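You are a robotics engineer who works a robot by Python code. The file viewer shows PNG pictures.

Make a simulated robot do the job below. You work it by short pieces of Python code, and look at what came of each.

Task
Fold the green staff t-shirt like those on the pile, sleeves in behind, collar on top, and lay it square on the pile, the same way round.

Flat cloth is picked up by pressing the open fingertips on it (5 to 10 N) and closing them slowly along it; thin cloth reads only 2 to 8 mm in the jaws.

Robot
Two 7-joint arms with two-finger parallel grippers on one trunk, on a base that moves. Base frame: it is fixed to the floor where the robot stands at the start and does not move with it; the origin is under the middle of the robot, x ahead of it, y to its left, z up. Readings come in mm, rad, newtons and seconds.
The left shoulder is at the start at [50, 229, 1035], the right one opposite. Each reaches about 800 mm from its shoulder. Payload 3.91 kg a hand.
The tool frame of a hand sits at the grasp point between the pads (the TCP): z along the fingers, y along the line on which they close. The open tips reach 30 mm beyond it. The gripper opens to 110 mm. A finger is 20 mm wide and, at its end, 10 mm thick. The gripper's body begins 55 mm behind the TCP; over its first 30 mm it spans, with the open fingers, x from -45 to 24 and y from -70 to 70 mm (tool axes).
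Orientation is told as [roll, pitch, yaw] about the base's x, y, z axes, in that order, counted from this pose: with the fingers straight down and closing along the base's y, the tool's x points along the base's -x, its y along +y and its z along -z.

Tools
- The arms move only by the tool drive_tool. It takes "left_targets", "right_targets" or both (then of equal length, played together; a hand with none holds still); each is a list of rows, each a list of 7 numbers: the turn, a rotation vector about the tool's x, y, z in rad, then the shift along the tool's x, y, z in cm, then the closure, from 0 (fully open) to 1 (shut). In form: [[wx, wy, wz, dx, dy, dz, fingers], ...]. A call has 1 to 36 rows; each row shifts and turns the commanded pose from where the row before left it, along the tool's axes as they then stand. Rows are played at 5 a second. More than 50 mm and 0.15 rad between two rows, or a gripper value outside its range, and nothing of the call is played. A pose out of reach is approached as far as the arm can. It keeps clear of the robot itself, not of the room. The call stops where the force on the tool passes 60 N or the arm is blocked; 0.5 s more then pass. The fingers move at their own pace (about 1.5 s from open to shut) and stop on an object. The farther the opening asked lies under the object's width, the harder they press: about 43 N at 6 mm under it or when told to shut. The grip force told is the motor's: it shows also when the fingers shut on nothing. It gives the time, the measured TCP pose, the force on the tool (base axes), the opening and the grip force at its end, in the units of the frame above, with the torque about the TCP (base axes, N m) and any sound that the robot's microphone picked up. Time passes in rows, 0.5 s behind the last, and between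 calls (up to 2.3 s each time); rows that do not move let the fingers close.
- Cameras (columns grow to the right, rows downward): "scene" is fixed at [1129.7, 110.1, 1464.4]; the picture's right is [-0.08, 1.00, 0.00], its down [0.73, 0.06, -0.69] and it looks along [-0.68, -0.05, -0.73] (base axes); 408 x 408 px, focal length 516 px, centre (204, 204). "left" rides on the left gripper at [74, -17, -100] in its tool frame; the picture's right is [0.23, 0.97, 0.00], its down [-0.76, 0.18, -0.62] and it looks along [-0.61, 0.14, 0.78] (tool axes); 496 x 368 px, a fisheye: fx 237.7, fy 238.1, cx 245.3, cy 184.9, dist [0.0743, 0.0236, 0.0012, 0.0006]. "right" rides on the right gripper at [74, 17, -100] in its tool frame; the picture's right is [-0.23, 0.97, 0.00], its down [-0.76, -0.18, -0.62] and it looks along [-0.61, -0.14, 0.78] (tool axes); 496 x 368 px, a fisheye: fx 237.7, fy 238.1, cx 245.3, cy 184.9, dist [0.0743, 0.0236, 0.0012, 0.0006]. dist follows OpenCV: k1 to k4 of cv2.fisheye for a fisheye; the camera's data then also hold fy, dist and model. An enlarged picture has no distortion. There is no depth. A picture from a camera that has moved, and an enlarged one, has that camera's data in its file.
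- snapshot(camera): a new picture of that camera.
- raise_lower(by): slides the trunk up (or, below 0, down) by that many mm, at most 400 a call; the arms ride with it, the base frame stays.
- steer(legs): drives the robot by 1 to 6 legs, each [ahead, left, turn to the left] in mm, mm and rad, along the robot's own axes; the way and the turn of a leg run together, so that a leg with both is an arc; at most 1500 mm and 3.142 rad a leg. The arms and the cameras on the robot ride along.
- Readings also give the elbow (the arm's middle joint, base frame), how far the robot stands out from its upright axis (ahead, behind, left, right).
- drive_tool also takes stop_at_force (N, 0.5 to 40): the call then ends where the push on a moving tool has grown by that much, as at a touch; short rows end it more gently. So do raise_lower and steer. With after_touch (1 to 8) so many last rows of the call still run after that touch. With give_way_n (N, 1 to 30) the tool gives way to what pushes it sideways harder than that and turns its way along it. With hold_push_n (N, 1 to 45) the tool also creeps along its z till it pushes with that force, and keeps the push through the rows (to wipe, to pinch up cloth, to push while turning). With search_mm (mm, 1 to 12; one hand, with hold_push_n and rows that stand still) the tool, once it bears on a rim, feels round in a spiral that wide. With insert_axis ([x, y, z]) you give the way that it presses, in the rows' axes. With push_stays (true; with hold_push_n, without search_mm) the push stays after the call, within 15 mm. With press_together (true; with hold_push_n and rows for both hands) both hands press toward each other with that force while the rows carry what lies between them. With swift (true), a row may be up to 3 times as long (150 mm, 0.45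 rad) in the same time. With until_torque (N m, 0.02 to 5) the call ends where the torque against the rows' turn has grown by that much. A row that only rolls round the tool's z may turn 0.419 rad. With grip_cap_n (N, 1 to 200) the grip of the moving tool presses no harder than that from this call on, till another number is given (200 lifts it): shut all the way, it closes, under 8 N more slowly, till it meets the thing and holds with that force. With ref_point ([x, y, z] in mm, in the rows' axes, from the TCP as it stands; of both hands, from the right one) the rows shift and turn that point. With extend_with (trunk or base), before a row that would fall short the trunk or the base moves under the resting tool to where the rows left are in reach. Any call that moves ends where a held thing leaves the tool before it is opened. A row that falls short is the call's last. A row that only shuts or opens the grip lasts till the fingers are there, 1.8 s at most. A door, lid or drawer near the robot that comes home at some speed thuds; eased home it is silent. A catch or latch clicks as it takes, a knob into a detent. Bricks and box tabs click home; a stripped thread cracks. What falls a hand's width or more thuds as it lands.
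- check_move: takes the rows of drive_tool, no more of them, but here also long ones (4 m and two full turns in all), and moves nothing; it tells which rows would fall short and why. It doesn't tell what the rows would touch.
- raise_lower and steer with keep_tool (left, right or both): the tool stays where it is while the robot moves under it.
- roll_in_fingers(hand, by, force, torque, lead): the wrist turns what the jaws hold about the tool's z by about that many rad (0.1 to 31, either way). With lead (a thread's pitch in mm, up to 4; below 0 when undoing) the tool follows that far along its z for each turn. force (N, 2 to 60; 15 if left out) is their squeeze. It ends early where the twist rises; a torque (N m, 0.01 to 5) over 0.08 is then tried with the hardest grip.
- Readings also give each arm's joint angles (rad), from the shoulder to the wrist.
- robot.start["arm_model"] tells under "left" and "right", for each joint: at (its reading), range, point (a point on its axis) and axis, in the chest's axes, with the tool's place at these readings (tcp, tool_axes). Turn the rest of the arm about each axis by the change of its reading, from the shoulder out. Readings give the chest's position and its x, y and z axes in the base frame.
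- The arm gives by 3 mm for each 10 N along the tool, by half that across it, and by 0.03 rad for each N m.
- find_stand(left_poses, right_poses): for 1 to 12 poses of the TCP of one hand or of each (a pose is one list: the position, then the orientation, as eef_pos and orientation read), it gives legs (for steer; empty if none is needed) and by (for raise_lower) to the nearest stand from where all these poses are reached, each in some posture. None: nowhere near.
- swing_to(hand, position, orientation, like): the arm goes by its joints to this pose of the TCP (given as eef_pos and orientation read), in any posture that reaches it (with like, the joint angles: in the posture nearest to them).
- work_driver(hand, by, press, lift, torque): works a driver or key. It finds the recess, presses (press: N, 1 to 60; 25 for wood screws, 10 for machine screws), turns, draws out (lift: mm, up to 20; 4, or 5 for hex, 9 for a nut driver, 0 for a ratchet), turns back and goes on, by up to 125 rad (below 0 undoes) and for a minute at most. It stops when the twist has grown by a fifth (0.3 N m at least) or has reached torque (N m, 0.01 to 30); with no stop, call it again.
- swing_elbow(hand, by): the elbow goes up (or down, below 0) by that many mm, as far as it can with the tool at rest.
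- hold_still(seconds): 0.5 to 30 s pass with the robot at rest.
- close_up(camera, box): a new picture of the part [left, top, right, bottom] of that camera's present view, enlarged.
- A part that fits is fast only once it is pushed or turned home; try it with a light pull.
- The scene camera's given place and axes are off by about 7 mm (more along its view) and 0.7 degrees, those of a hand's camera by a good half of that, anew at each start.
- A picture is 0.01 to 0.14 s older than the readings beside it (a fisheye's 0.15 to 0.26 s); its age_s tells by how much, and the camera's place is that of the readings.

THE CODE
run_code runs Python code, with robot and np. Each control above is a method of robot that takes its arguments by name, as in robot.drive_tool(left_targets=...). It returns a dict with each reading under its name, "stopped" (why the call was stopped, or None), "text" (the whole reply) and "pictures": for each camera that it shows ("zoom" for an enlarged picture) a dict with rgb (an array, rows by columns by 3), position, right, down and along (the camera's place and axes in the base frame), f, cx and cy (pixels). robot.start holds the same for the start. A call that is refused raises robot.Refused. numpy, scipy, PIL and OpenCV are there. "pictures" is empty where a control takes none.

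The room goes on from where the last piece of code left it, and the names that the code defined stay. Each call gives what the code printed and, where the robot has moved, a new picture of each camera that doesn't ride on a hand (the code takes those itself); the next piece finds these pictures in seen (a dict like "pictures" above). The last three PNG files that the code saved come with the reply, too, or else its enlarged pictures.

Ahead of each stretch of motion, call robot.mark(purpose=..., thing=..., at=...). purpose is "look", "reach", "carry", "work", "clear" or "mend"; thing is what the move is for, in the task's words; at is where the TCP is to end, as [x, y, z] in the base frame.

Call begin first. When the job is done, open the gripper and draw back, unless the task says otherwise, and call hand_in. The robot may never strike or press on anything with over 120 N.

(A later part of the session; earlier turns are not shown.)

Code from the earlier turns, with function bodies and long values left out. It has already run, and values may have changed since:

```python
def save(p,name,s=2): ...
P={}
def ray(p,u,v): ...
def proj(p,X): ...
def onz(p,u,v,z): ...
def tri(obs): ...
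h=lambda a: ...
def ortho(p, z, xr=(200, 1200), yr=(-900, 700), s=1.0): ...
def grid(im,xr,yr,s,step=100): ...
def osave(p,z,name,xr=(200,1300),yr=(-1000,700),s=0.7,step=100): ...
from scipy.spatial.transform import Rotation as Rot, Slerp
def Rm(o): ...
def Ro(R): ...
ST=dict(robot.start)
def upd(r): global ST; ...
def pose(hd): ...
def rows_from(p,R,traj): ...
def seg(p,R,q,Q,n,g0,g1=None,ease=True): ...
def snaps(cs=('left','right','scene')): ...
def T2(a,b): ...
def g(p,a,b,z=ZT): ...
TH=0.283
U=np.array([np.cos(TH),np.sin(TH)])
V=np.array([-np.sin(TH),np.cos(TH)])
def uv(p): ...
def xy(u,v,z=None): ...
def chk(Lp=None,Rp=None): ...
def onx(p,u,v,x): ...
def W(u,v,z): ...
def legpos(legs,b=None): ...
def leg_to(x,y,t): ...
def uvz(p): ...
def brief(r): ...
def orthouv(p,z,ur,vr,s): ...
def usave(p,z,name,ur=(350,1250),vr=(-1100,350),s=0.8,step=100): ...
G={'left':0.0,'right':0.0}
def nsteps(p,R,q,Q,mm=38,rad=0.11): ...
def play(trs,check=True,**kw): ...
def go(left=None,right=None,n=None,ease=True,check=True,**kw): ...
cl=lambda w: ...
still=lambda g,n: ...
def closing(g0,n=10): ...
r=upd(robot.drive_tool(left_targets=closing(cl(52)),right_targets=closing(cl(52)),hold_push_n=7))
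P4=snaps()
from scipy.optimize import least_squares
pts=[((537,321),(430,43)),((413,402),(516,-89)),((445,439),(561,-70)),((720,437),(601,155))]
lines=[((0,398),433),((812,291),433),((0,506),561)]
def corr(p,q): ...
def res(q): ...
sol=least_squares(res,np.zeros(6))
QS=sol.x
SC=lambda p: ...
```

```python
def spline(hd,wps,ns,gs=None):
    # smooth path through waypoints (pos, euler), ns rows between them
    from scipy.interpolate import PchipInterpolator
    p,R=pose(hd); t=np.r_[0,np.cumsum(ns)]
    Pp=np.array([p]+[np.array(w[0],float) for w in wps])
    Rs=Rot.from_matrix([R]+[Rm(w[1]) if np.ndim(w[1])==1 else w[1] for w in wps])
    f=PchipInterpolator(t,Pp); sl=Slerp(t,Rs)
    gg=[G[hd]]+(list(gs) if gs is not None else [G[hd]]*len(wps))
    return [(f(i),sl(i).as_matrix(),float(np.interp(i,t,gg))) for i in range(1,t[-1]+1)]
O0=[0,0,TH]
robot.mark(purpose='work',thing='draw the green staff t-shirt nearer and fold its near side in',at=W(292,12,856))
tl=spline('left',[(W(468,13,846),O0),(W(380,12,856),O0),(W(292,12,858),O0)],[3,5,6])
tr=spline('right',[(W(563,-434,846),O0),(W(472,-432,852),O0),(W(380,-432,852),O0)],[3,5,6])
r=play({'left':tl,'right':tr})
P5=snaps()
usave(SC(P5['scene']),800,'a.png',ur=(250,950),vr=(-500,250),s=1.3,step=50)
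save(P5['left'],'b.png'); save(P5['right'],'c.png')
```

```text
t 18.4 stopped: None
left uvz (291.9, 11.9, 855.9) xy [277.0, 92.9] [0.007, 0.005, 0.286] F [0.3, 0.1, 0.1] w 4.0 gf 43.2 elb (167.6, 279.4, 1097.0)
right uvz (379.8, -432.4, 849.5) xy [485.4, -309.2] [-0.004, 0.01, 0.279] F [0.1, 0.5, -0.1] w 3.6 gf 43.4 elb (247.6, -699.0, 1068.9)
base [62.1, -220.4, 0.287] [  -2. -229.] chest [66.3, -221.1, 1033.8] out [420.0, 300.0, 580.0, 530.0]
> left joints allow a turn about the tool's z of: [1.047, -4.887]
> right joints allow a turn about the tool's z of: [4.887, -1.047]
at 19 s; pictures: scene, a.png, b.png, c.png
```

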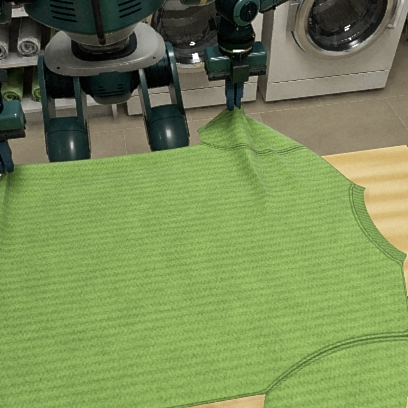

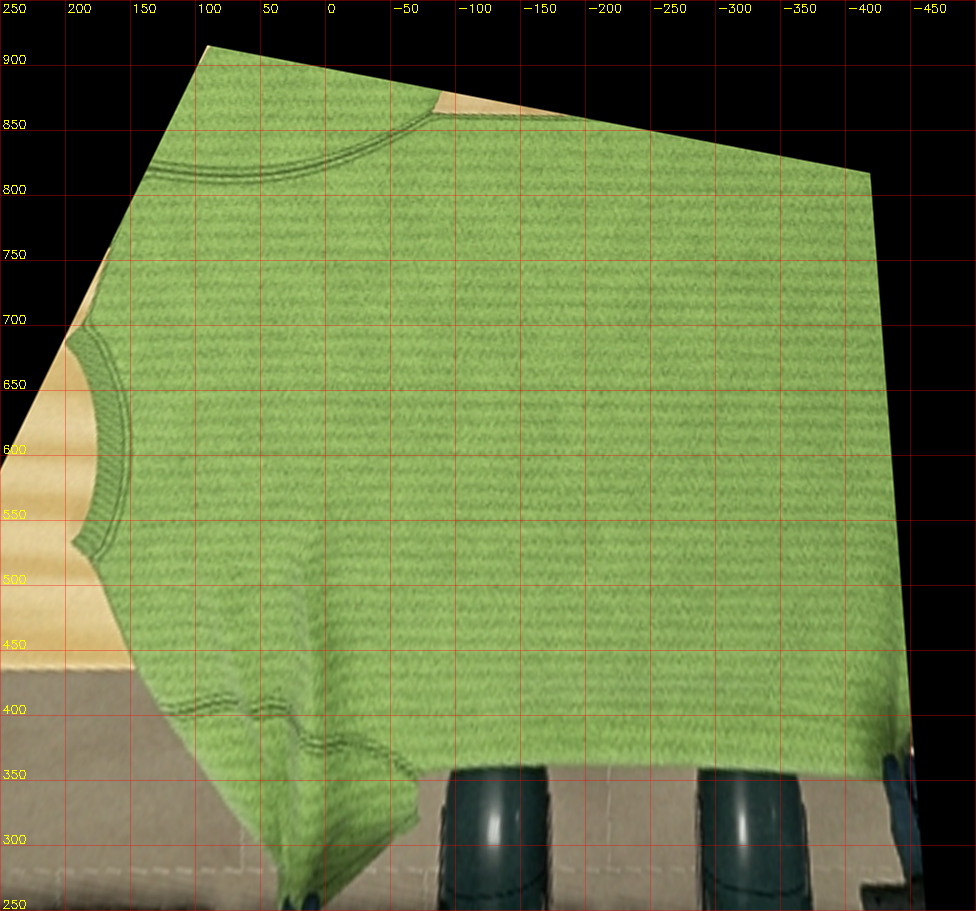

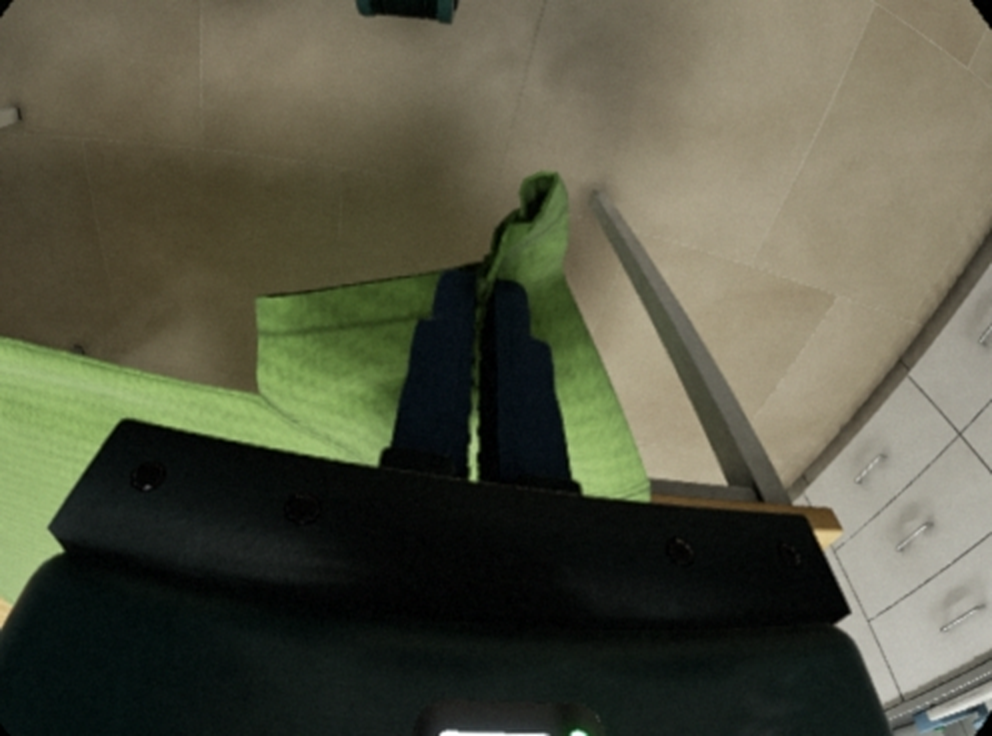

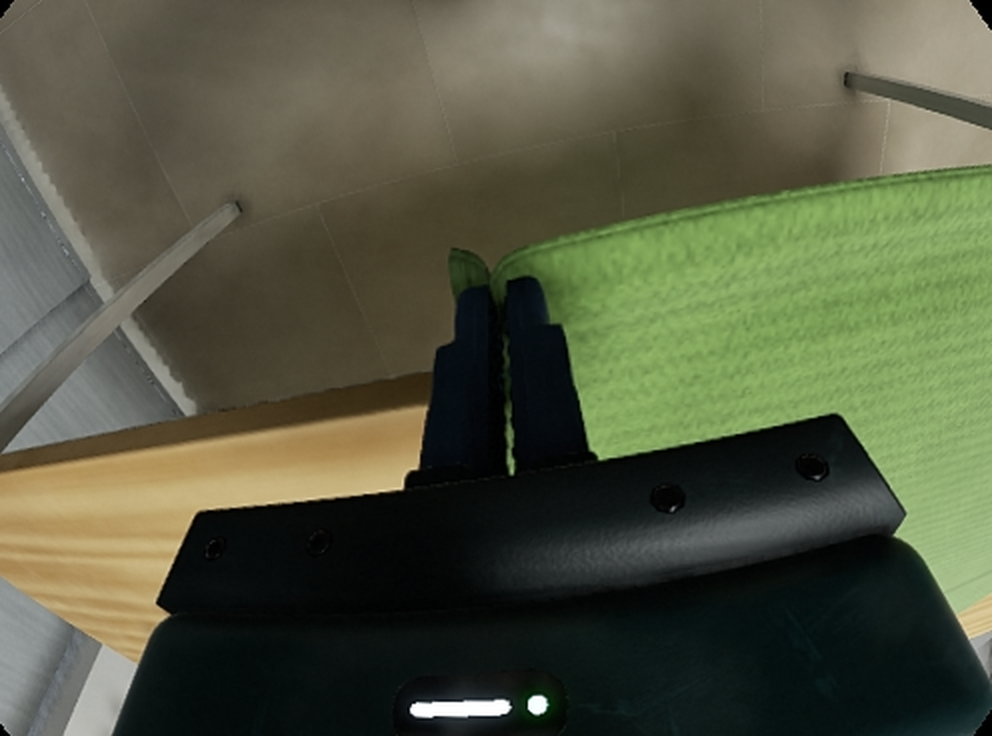

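```python
AM=robot.start['arm_model']
def fk(hd,q):
    m=AM[hd]; R=np.eye(3); t=np.zeros(3); pts=[]
    for i in range(7):
        p=np.array(m['point'][i]); a=np.array(m['axis'][i]); a=a/np.linalg.norm(a)
        pts.append(R@p+t)
        Ri=Rot.from_rotvec(a*(q[i]-m['at'][i])).as_matrix()
        t=R@(p-Ri@p)+t; R=R@Ri
    return R@np.array(m['tcp'])+t, R@np.array(m['tool_axes']).T, pts
for hd in ('left','right'):
    p,R,pts=fk(hd,ST[hd+'_joint angles']); C=np.array(ST['chest axes']).T
    print(hd,ST[hd+'_joint angles'],(C@p+ST['chest position']).round(0),ST[hd+'_eef_pos'],Ro(C@R).round(2))
def ik(hd,p,R,q0,w=0.02):
    rg=np.array(AM[hd]['range']); q0=np.clip(q0,rg[:,0]+0.031,rg[:,1]-0.031)
    def f(q):
        a,B,_=fk(hd,q); return np.r_[(a-p)/100,Rot.from_matrix(R.T@B).as_rotvec()*2,w*(q-q0)]
    s=least_squares(f,q0,bounds=(rg[:,0]+0.03,rg[:,1]-0.03),max_nfev=60)
    e=f(s.x); return s.x,np.linalg.norm(e[:3])*100,np.linalg.norm(e[3:6])/2
def tip2tcp(u,v,z,o): # o absolute euler; tip point -> TCP
    return np.array(W(u,v,z))-30*Rm(o)[:,2]
for ub in (0,200,280):
  for pit in (0.3,0.5,0.7,0.9):
    o=[0,pit,TH]; sh=np.r_[U*(ub+2),0]
    Lp=[(tip2tcp(471,12,985,[0,min(pit,0.6),TH])-sh,[0,min(pit,0.6),TH]),(tip2tcp(655,12,825,o)-sh,o)]
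    Rp=[(tip2tcp(471,-432,892,[0,min(pit,0.6),TH])-sh,[0,min(pit,0.6),TH]),(tip2tcp(558,-432,820,o)-sh,o)]
    print(ub,pit,chk(Lp,Rp)[:330].replace('\n',' || '))
```

```text
left [2.149, 1.187, -2.143, 2.461, -1.459, 1.4, -1.936] [277.  93. 856.] [277.0, 92.9, 855.9] [0.01 0.   0.29]
right [1.768, 0.944, -1.78, 2.129, -1.492, 1.475, -1.967] [ 486. -309.  849.] [485.4, -309.2, 849.5] [-0.    0.01  0.28]
0 0.3 left hand would fall short: row 2 (row 2: joint 7 at its end (1 is at the shoulder); short by 79.0 mm and 0.0 rad; no clear posture reaches the last pose from here; it does with the base 100.0 mm ahead and 0.0 to the left; it does with the tool turned by [0.14, -0.506, 0.0] rad about the base axes; with extend_with the robot loo
0 0.5 left hand would fall short: row 2 (row 2: joint 6, 7 at its end (1 is at the shoulder); short by 142.0 mm and 0.0 rad; no clear posture reaches the last pose from here; it does with the base 200.0 mm ahead and 0.0 to the left; with extend_with the robot looks for a place from which the rows are in reach)
0 0.7 left hand would fall short: row 2 (row 2: joint 3, 6 at its end (1 is at the shoulder); short by 222.0 mm and 0.105 rad; no clear posture reaches the last pose from here; it does with the base 200.0 mm ahead and 0.0 to the left; with extend_with the robot looks for a place from which the rows are in reach) || right hand would fall 
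0 0.9 left hand would fall short: row 2 (row 2: joint 3, 6 at its end (1 is at the shoulder); short by 237.0 mm and 0.279 rad; no clear posture reaches the last pose from here; it does with the base 300.0 mm ahead and 0.0 to the left; with extend_with the robot looks for a place from which the rows are in reach) || right hand would fall 
200 0.3 every row is in reach
200 0.5 every row is in reach
200 0.7 every row is in reach
200 0.9 every row is in reach
280 0.3 right hand would fall short: row 1 (row 1: joint 4 at its end (1 is at the shoulder); short by 23.0 mm and 0.035 rad; another posture of the arm reaches the last pose; with extend_with the robot looks for a place from which the rows are in reach)
280 0.5 every row is in reach
280 0.7 every row is in reach
280 0.9 every row is in reach
at 20 s; pictures: scene
```

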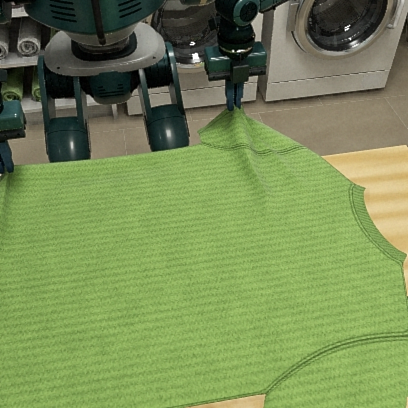

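```python
def gp(u,v,z,o,d=22): return np.array(W(u,v,z))-d*Rm(o)[:,2]
def arc(u0,v,r,a0,a1,p0,p1,n,sg=-1,z0=805,r1=None,g=1.0):
    out=[]
    for i in range(1,n+1):
        t=i/n; a=a0+(a1-a0)*t; o=[0,p0+(p1-p0)*t,TH]; rr=r if r1 is None else r+(r1-r)*t
        out.append((gp(u0+sg*rr*np.cos(a),v,z0+rr*np.sin(a),o),Rm(o),g))
    return out
robot.mark(purpose='work',thing='fold the near side of the green staff t-shirt in',at=list(gp(655,12,825,[0,0.9,TH])))
tl=arc(471,12,181,0.16,np.pi/2,0,0.6,11,r1=178); tr=arc(471,-432,93,0.25,np.pi/2,0,0.6,11,r1=88)
r=play({'left':tl,'right':tr})
P6=snaps()
usave(SC(P6['scene']),800,'a.png',ur=(250,950),vr=(-500,250),s=1.3,step=50)
save(P6['left'],'b.png'); save(P6['right'],'c.png')
```

```text
t 22.4 stopped: None
left uvz (484.5, 12.5, 1001.0) xy [461.7, 147.3] [-0.007, 0.604, 0.279] F [0.2, 0.0, -0.7] w 4.0 gf 43.0 elb (305.9, 102.7, 1180.1)
right uvz (483.5, -431.3, 910.9) xy [584.7, -279.1] [0.004, 0.6, 0.292] F [-1.3, 0.1, 1.0] w 3.6 gf 42.5 elb (332.4, -583.0, 1089.1)
base [62.1, -220.4, 0.287] [  -2. -229.] chest [66.4, -220.8, 1034.8] out [650.0, 300.0, 410.0, 420.0]
> left joints allow a turn about the tool's z of: [0.175, -5.76]
> right joints allow a turn about the tool's z of: [5.76, -0.524]
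at 23 s; pictures: scene, a.png, b.png, c.png
```

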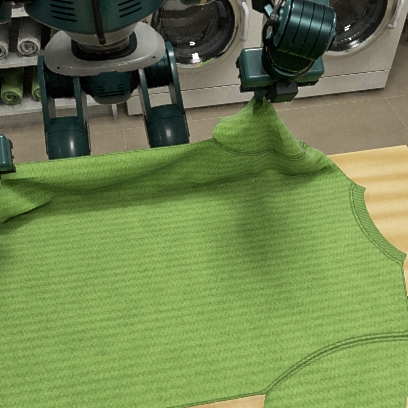

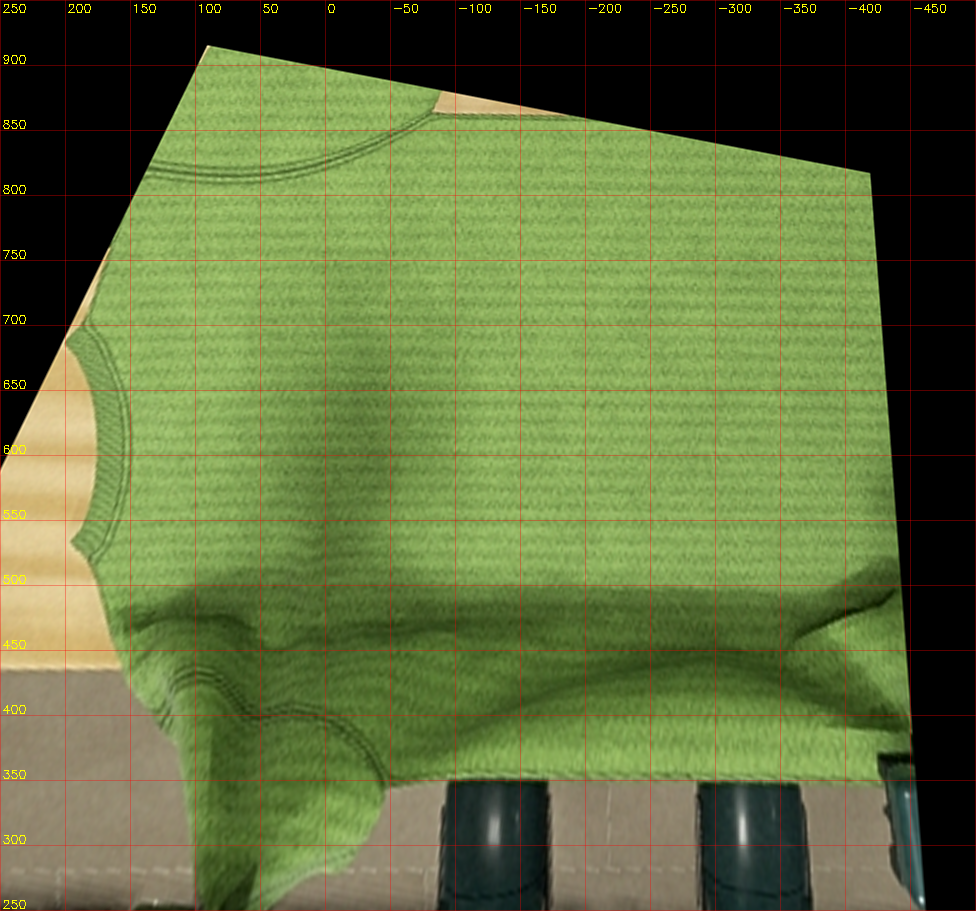

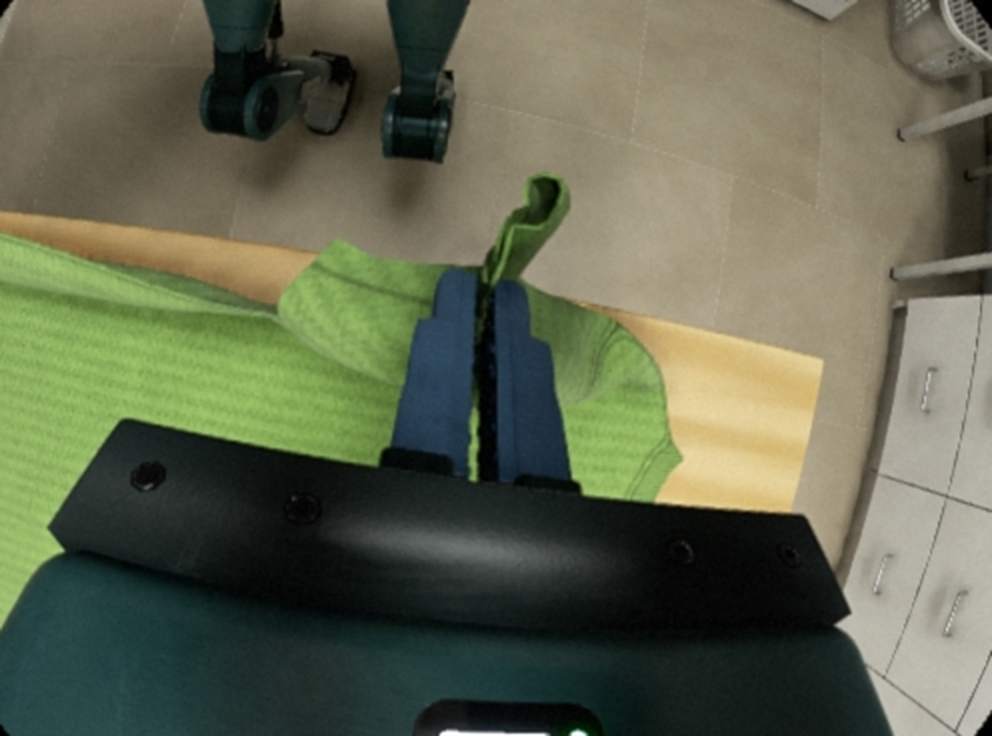

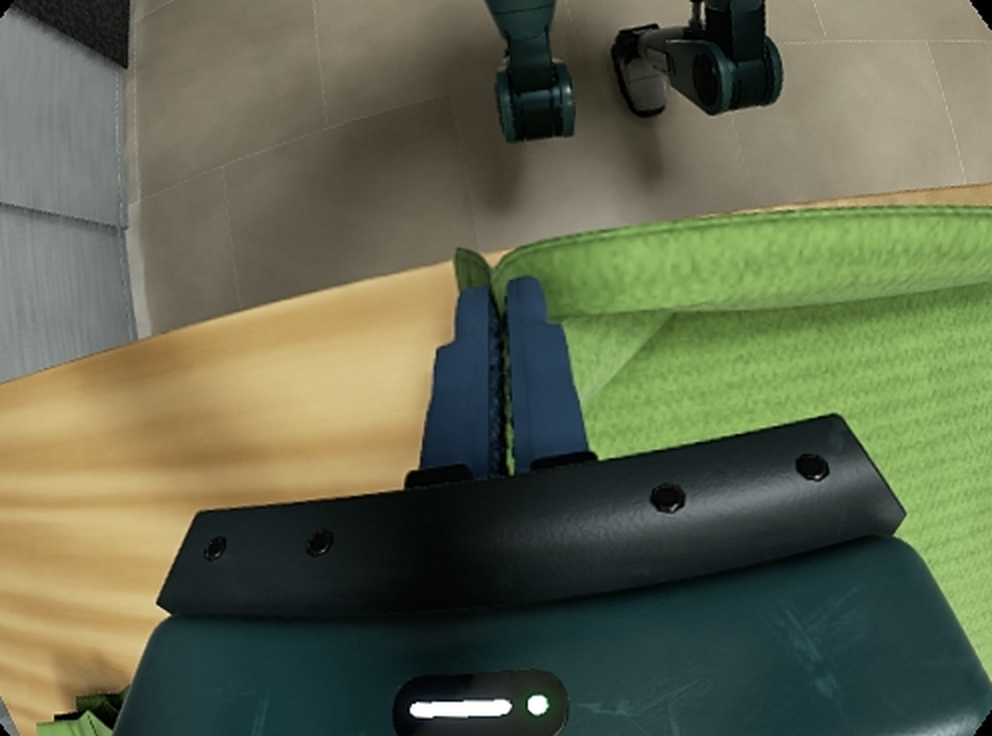

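```python
lg=leg_to(*xy(272,-229),ST['robot x, y, heading'][2]); print(lg)
r=upd(robot.steer(legs=[lg],keep_tool='both')); brief(r)
P7=snaps()
save(P7['scene'],'a.png')
save(P7['left'],'b.png'); save(P7['right'],'c.png')
```

```text
[273.9118736434485, -1.1220612925501001, 0.0]
t 29.0 stopped: None
left uvz (486.0, 13.5, 1000.3) xy [462.9, 148.7] [-0.007, 0.604, 0.281] F [0.7, -0.2, -0.1] w 4.0 gf 42.8 elb (409.1, 246.7, 1201.9)
right uvz (485.9, -430.5, 910.5) xy [586.8, -277.7] [0.005, 0.6, 0.293] F [-1.2, 0.1, 1.4] w 3.6 gf 42.9 elb (496.6, -713.1, 1096.1)
base [329.0, -142.9, 0.285] [ 276. -229.] chest [331.6, -144.0, 1035.0] out [370.0, 300.0, 550.0, 550.0]
at 29 s; pictures: scene, a.png, b.png, c.png
```

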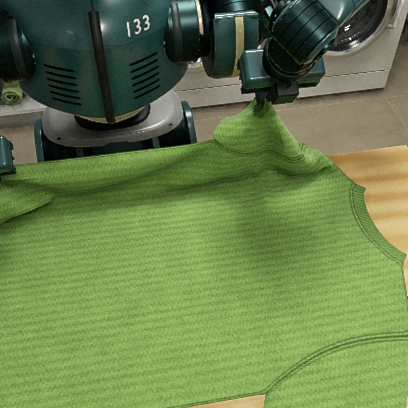

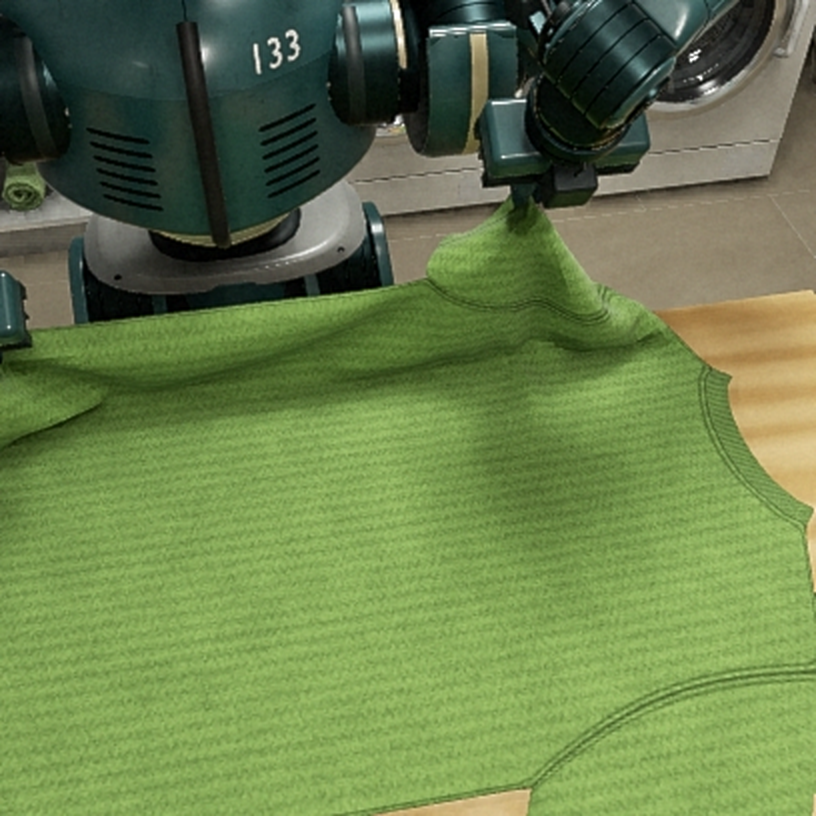

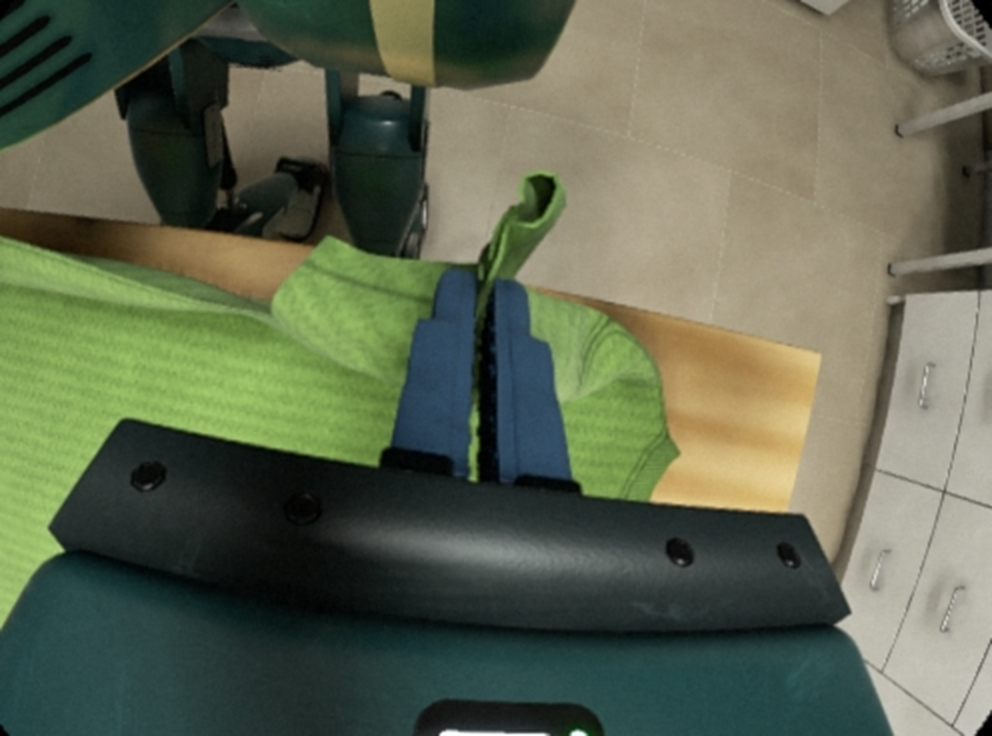

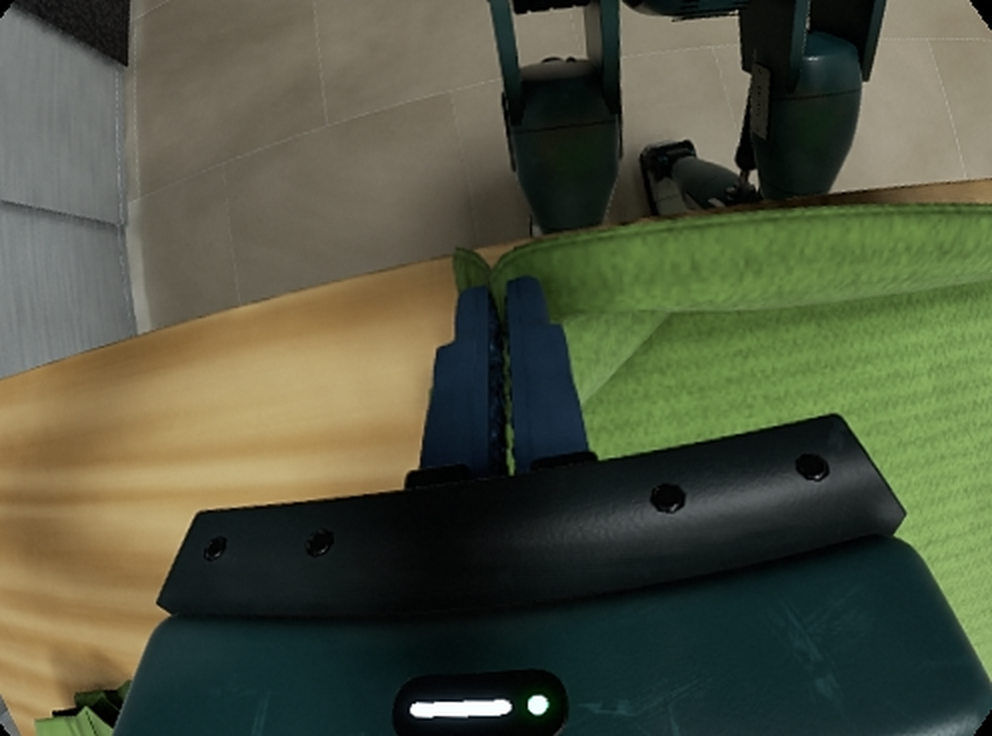

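```python
def path(pts,n,g=1.0):
    # pts: list of (u,v,z,pitch[,yaw]) of the grip point, first = now
    from scipy.interpolate import PchipInterpolator
    A=np.array([list(p)+[0]*(5-len(p)) for p in pts],float)
    s=np.r_[0,np.cumsum(np.linalg.norm(np.diff(A[:,:3],axis=0),axis=1)+150*np.abs(np.diff(A[:,3])))]
    f=PchipInterpolator(s/s[-1],A); out=[]
    for i in range(1,n+1):
        a=f(i/n); o=[0,a[3],TH+a[4]]; out.append((gp(a[0],a[1],a[2],o),Rm(o),g))
    return out
def gnow(hd):
    p,R=pose(hd); o=ST[hd+'_orientation']; return (*uvz(p+22*R[:,2]),o[1],o[2]-TH)
print(gnow('left'),gnow('right'))
tl=path([gnow('left'),(545,15,962,0.9),(605,16,905,1.1),(632,16,848,1.15)],11)
tr=path([gnow('right'),(503,-434,884,0.9),(526,-436,862,1.1),(538,-436,838,1.15)],11)
r=play({'left':tl,'right':tr})
if r:
  P8=snaps()
  save(P8['scene'],'a.png')
  save(P8['left'],'b.png'); save(P8['right'],'c.png')
```

```text
(473.5, 13.4, 982.2, 0.604, -0.0019999999999999463) (473.5, -430.5, 892.3, 0.6, 0.010000000000000009)
t 32.1 stopped: None
left uvz (651.5, 16.3, 857.1) xy [621.0, 197.6] [0.0, 1.15, 0.285] F [0.2, -0.4, -0.3] w 4.0 gf 43.7 elb (598.6, 139.4, 1090.0)
right uvz (558.1, -435.6, 847.0) xy [657.5, -262.4] [-0.003, 1.151, 0.278] F [-1.7, 0.1, 2.9] w 3.6 gf 42.6 elb (566.0, -660.3, 1038.1)
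base [328.9, -142.9, 0.285] [ 276. -229.] chest [331.2, -144.2, 1035.4] out [600.0, 300.0, 440.0, 500.0]
> left joints allow a turn about the tool's z of: [0.349, -5.585]
> right joints allow a turn about the tool's z of: [5.411, -0.873]
at 32 s; pictures: scene, a.png, b.png, c.png
```

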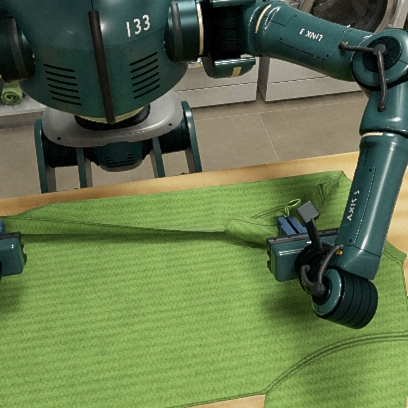

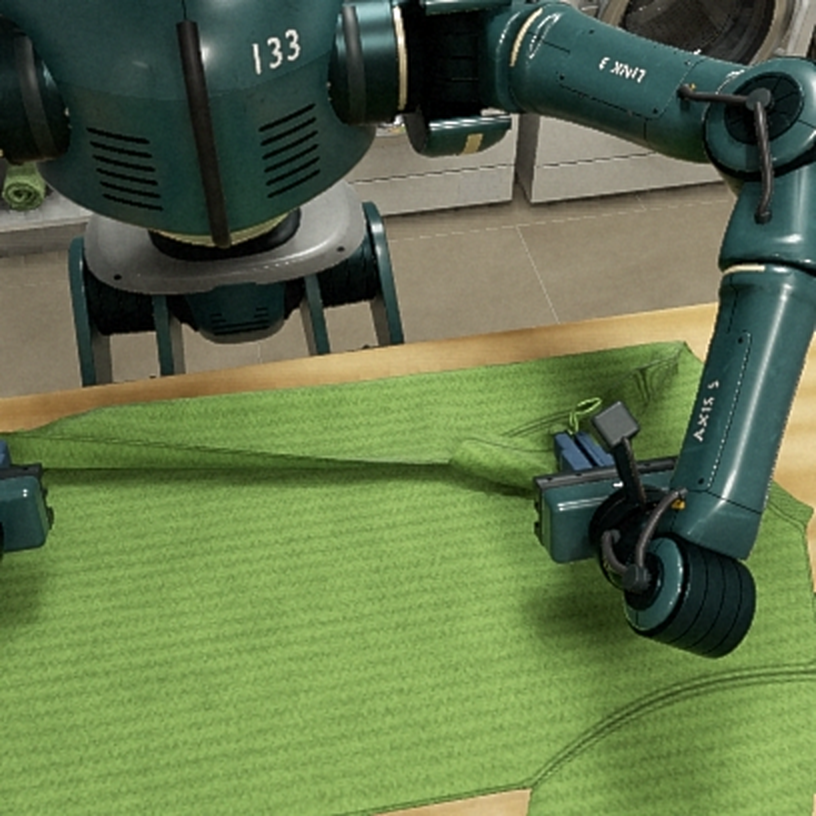

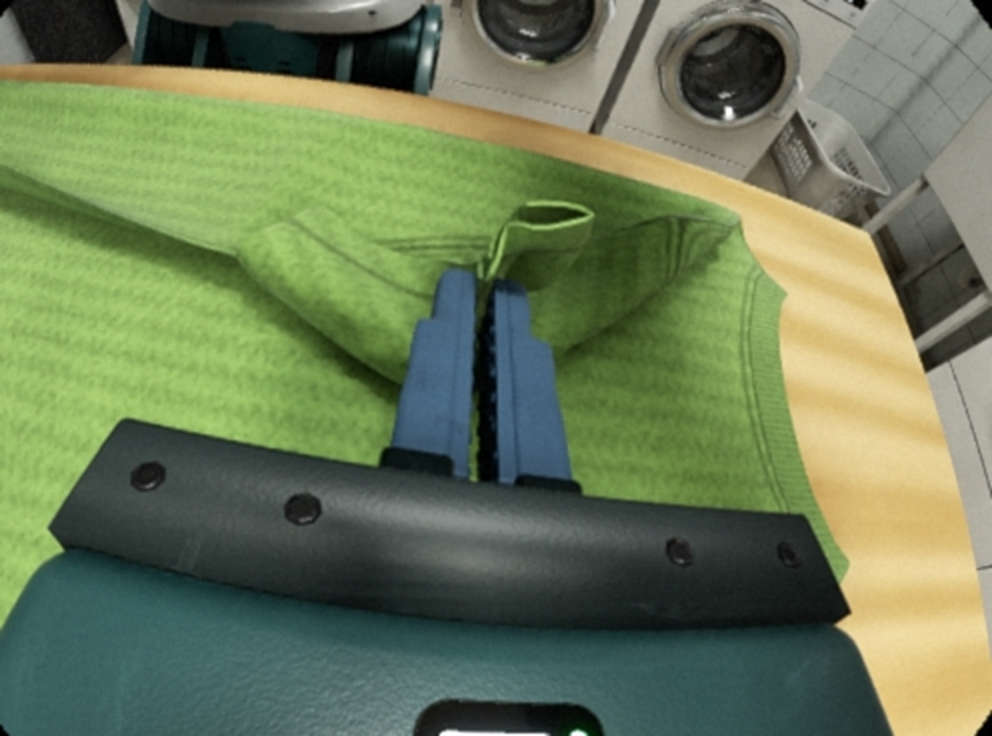

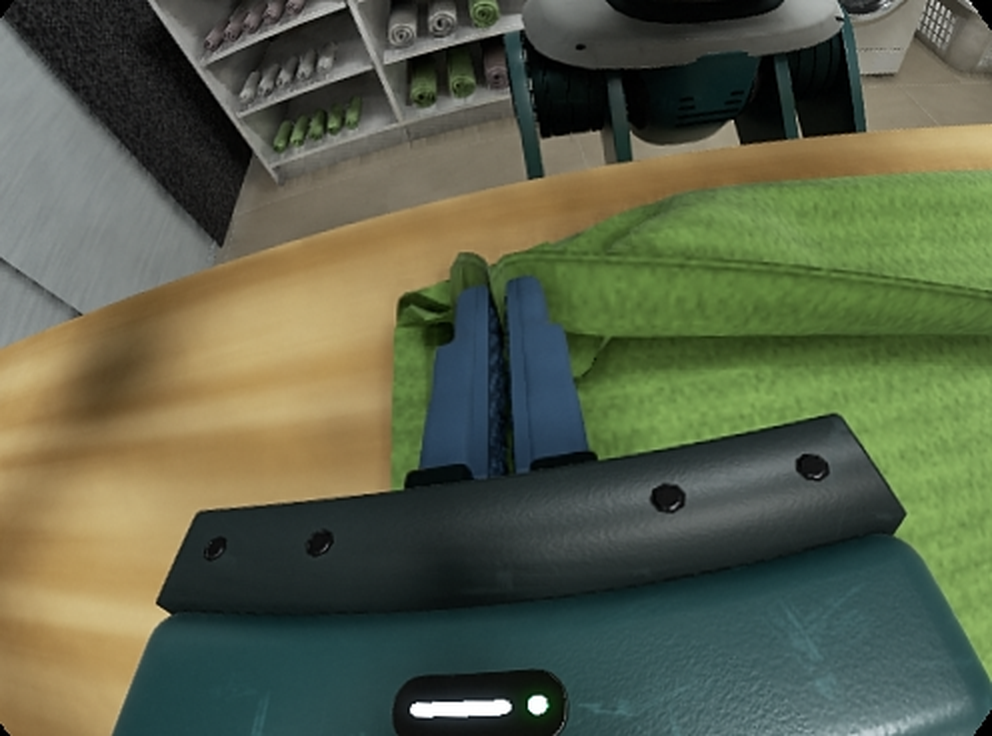

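```python
usave(SC(P8['scene']),808,'a.png',ur=(380,950),vr=(-500,250),s=1.4,step=50)
Zr=robot.close_up(camera='right',box=[170,70,350,250])['pictures']['zoom']; save(Zr,'b.png')
usave(P8['right'],806,'c.png',ur=(400,700),vr=(-550,-150),s=2.2,step=50)
```

```text
at 32 s; pictures: a.png, b.png, c.png
```

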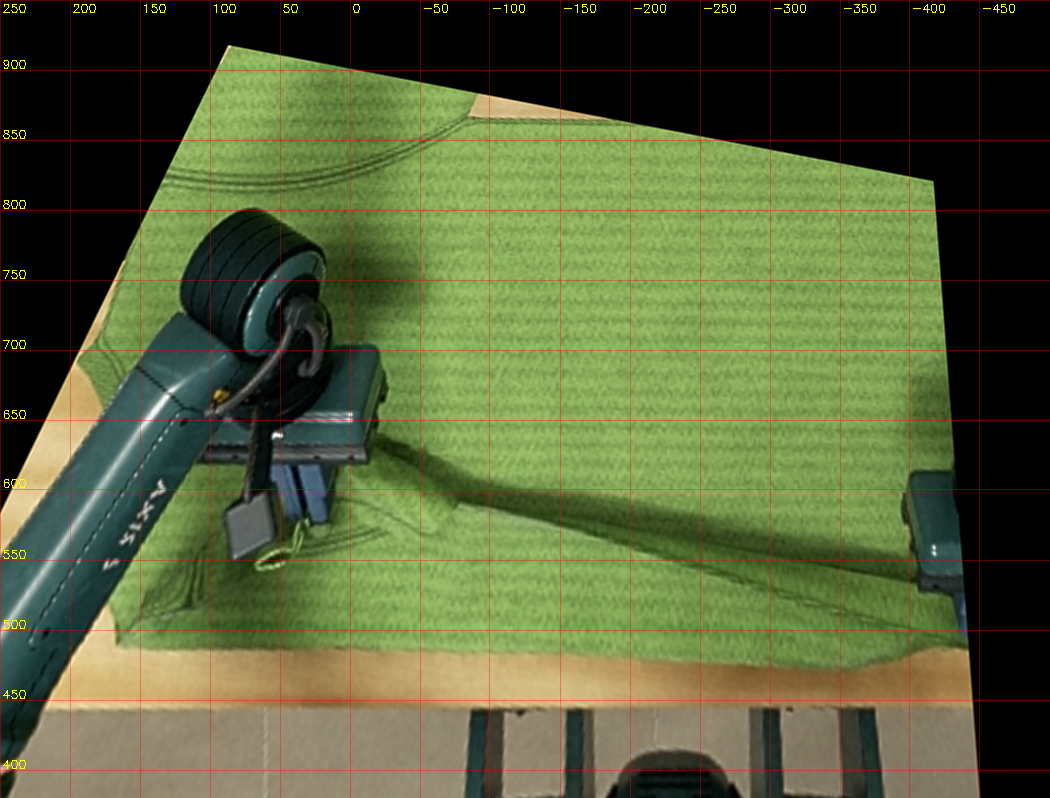

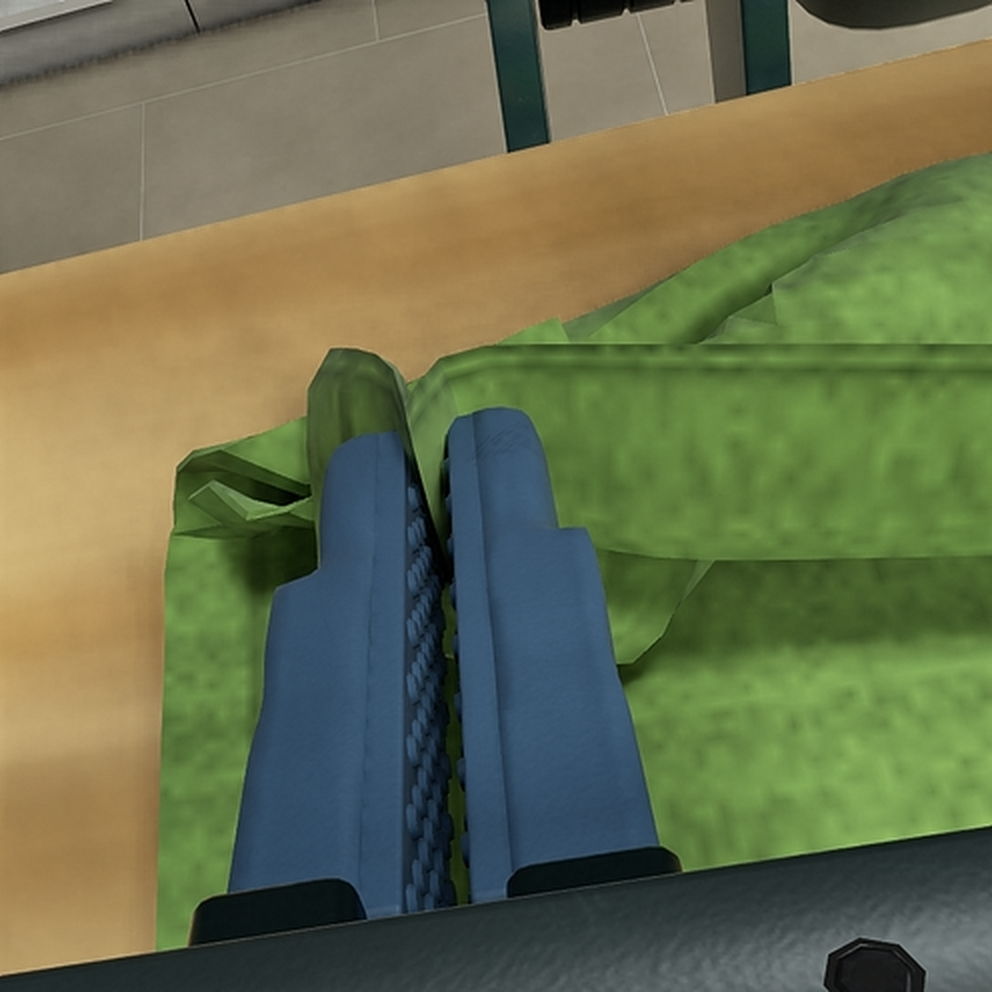

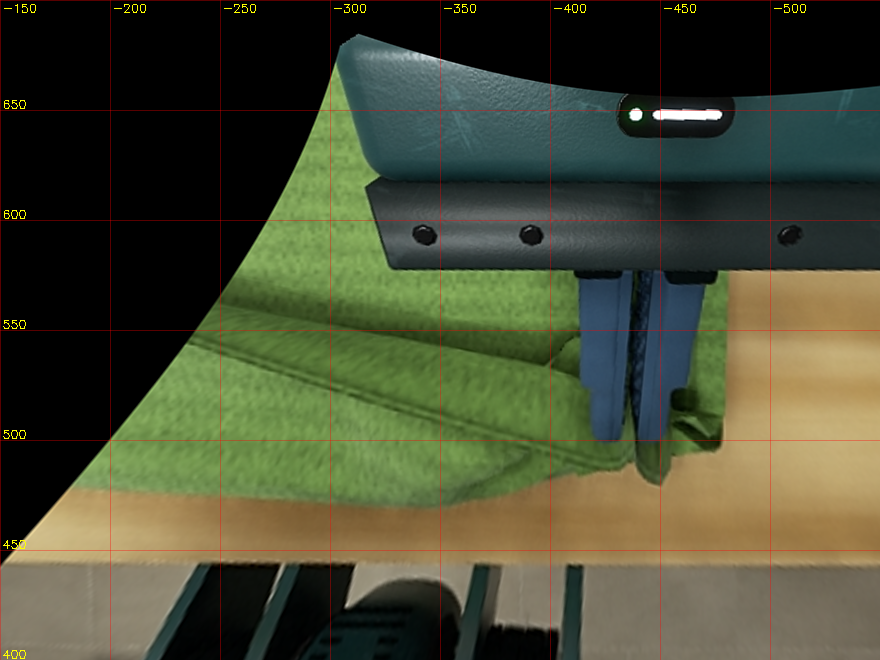

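```python
robot.mark(purpose='clear',thing='near side of the green staff t-shirt',at=W(730,16,900))
def wp(u,v,z,p,yaw=0): 
    o=[0,p,TH+yaw]; return (gp(u,v,z,o),o)
tl=spline('left',[wp(636,16,842,1.15),wp(640,16,840,1.15),wp(690,16,858,1.0),wp(740,16,890,0.6)],[2,4,3,5],[cl(14),cl(44),cl(44),cl(44)])
tr=spline('right',[wp(543,-436,838,1.15),wp(548,-436,838,1.15),wp(598,-436,856,1.0),wp(660,-438,890,0.6)],[2,4,3,5],[cl(14),cl(44),cl(44),cl(44)])
r=play({'left':tl,'right':tr})
if r:
  P9=snaps()
  save(P9['scene'],'a.png')
  save(P9['left'],'b.png'); save(P9['right'],'c.png')
```

```text
t 35.9 stopped: None
left uvz (753.3, 14.7, 907.9) xy [719.2, 224.5] [0.003, 0.602, 0.279] F [0.3, 0.1, -0.2] w 43.9 gf 0.0 elb (591.7, 133.1, 1128.0)
right uvz (672.5, -437.8, 908.5) xy [768.0, -232.6] [-0.002, 0.6, 0.284] F [-0.9, 0.1, 1.2] w 44.5 gf 0.0 elb (567.6, -648.1, 1096.1)
base [328.9, -142.9, 0.285] [ 276. -229.] chest [331.5, -144.1, 1034.7] out [640.0, 300.0, 440.0, 490.0]
> left joints allow a turn about the tool's z of: [0.349, -5.76]
> right joints allow a turn about the tool's z of: [5.585, -0.873]
at 36 s; pictures: scene, a.png, b.png, c.png
```

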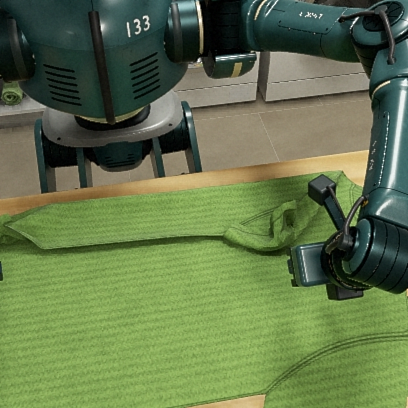

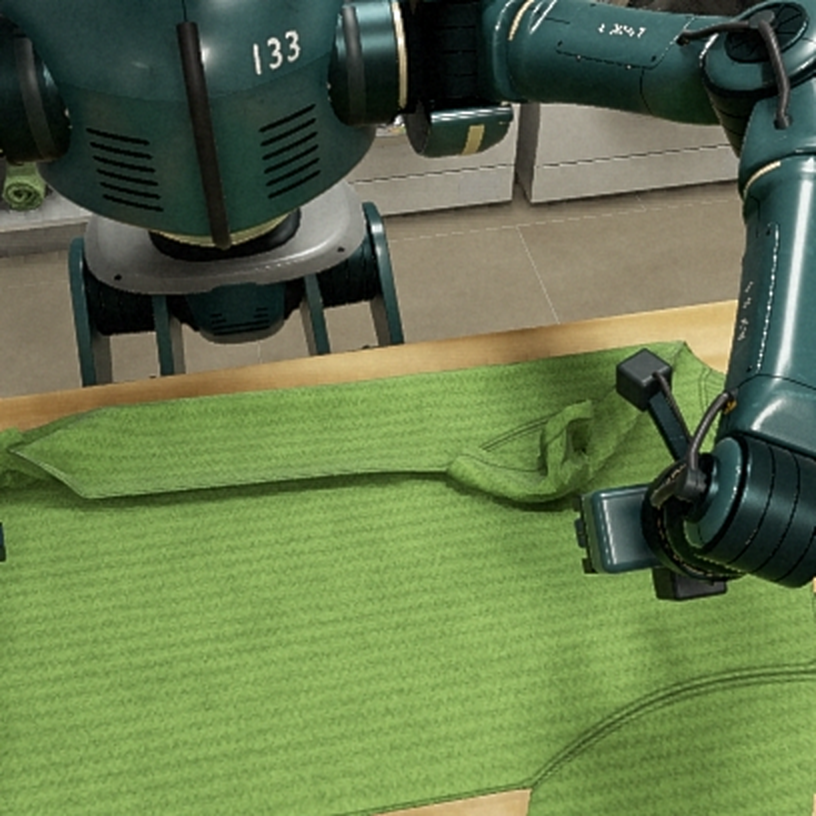

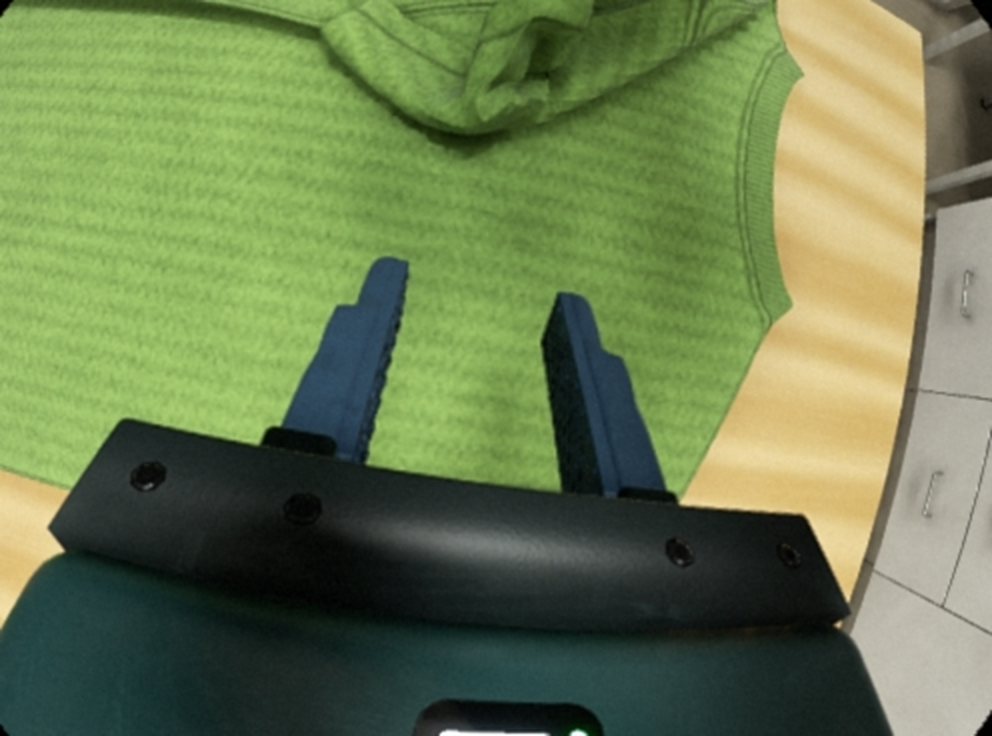

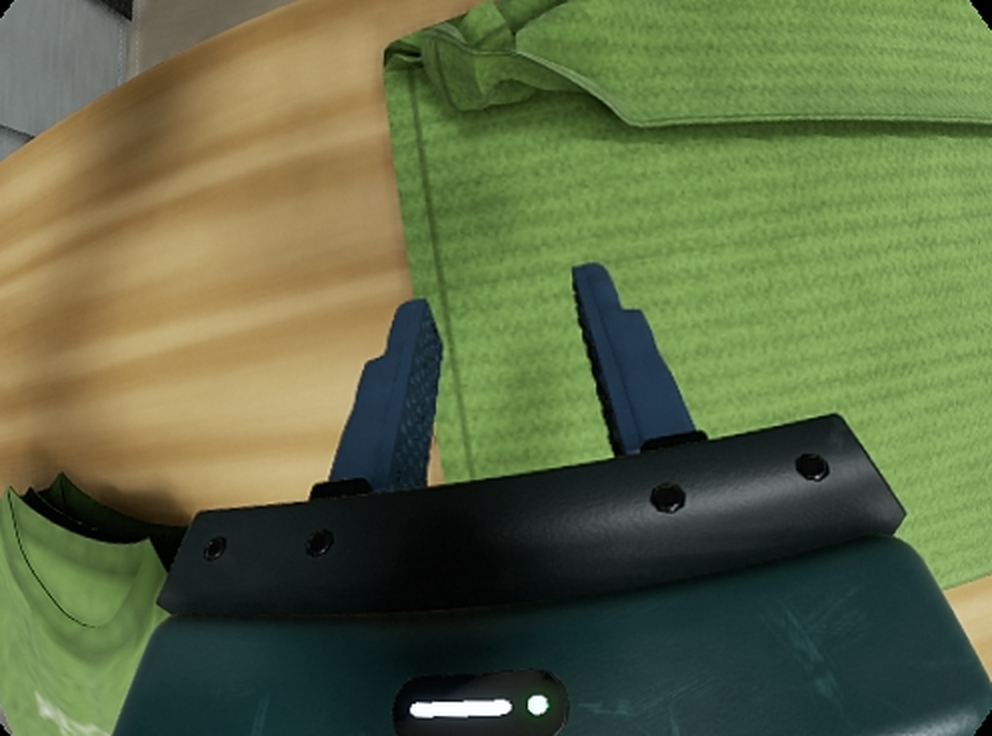

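```python
Za=robot.close_up(camera='scene',box=[210,150,340,280])['pictures']['zoom']; save(Za,'a.png')
Zb=robot.close_up(camera='right',box=[180,0,340,160])['pictures']['zoom']; save(Zb,'b.png')
Zc=robot.close_up(camera='left',box=[150,0,330,180])['pictures']['zoom']; save(Zc,'c.png')
```

```text
at 36 s; pictures: a.png, b.png, c.png
```

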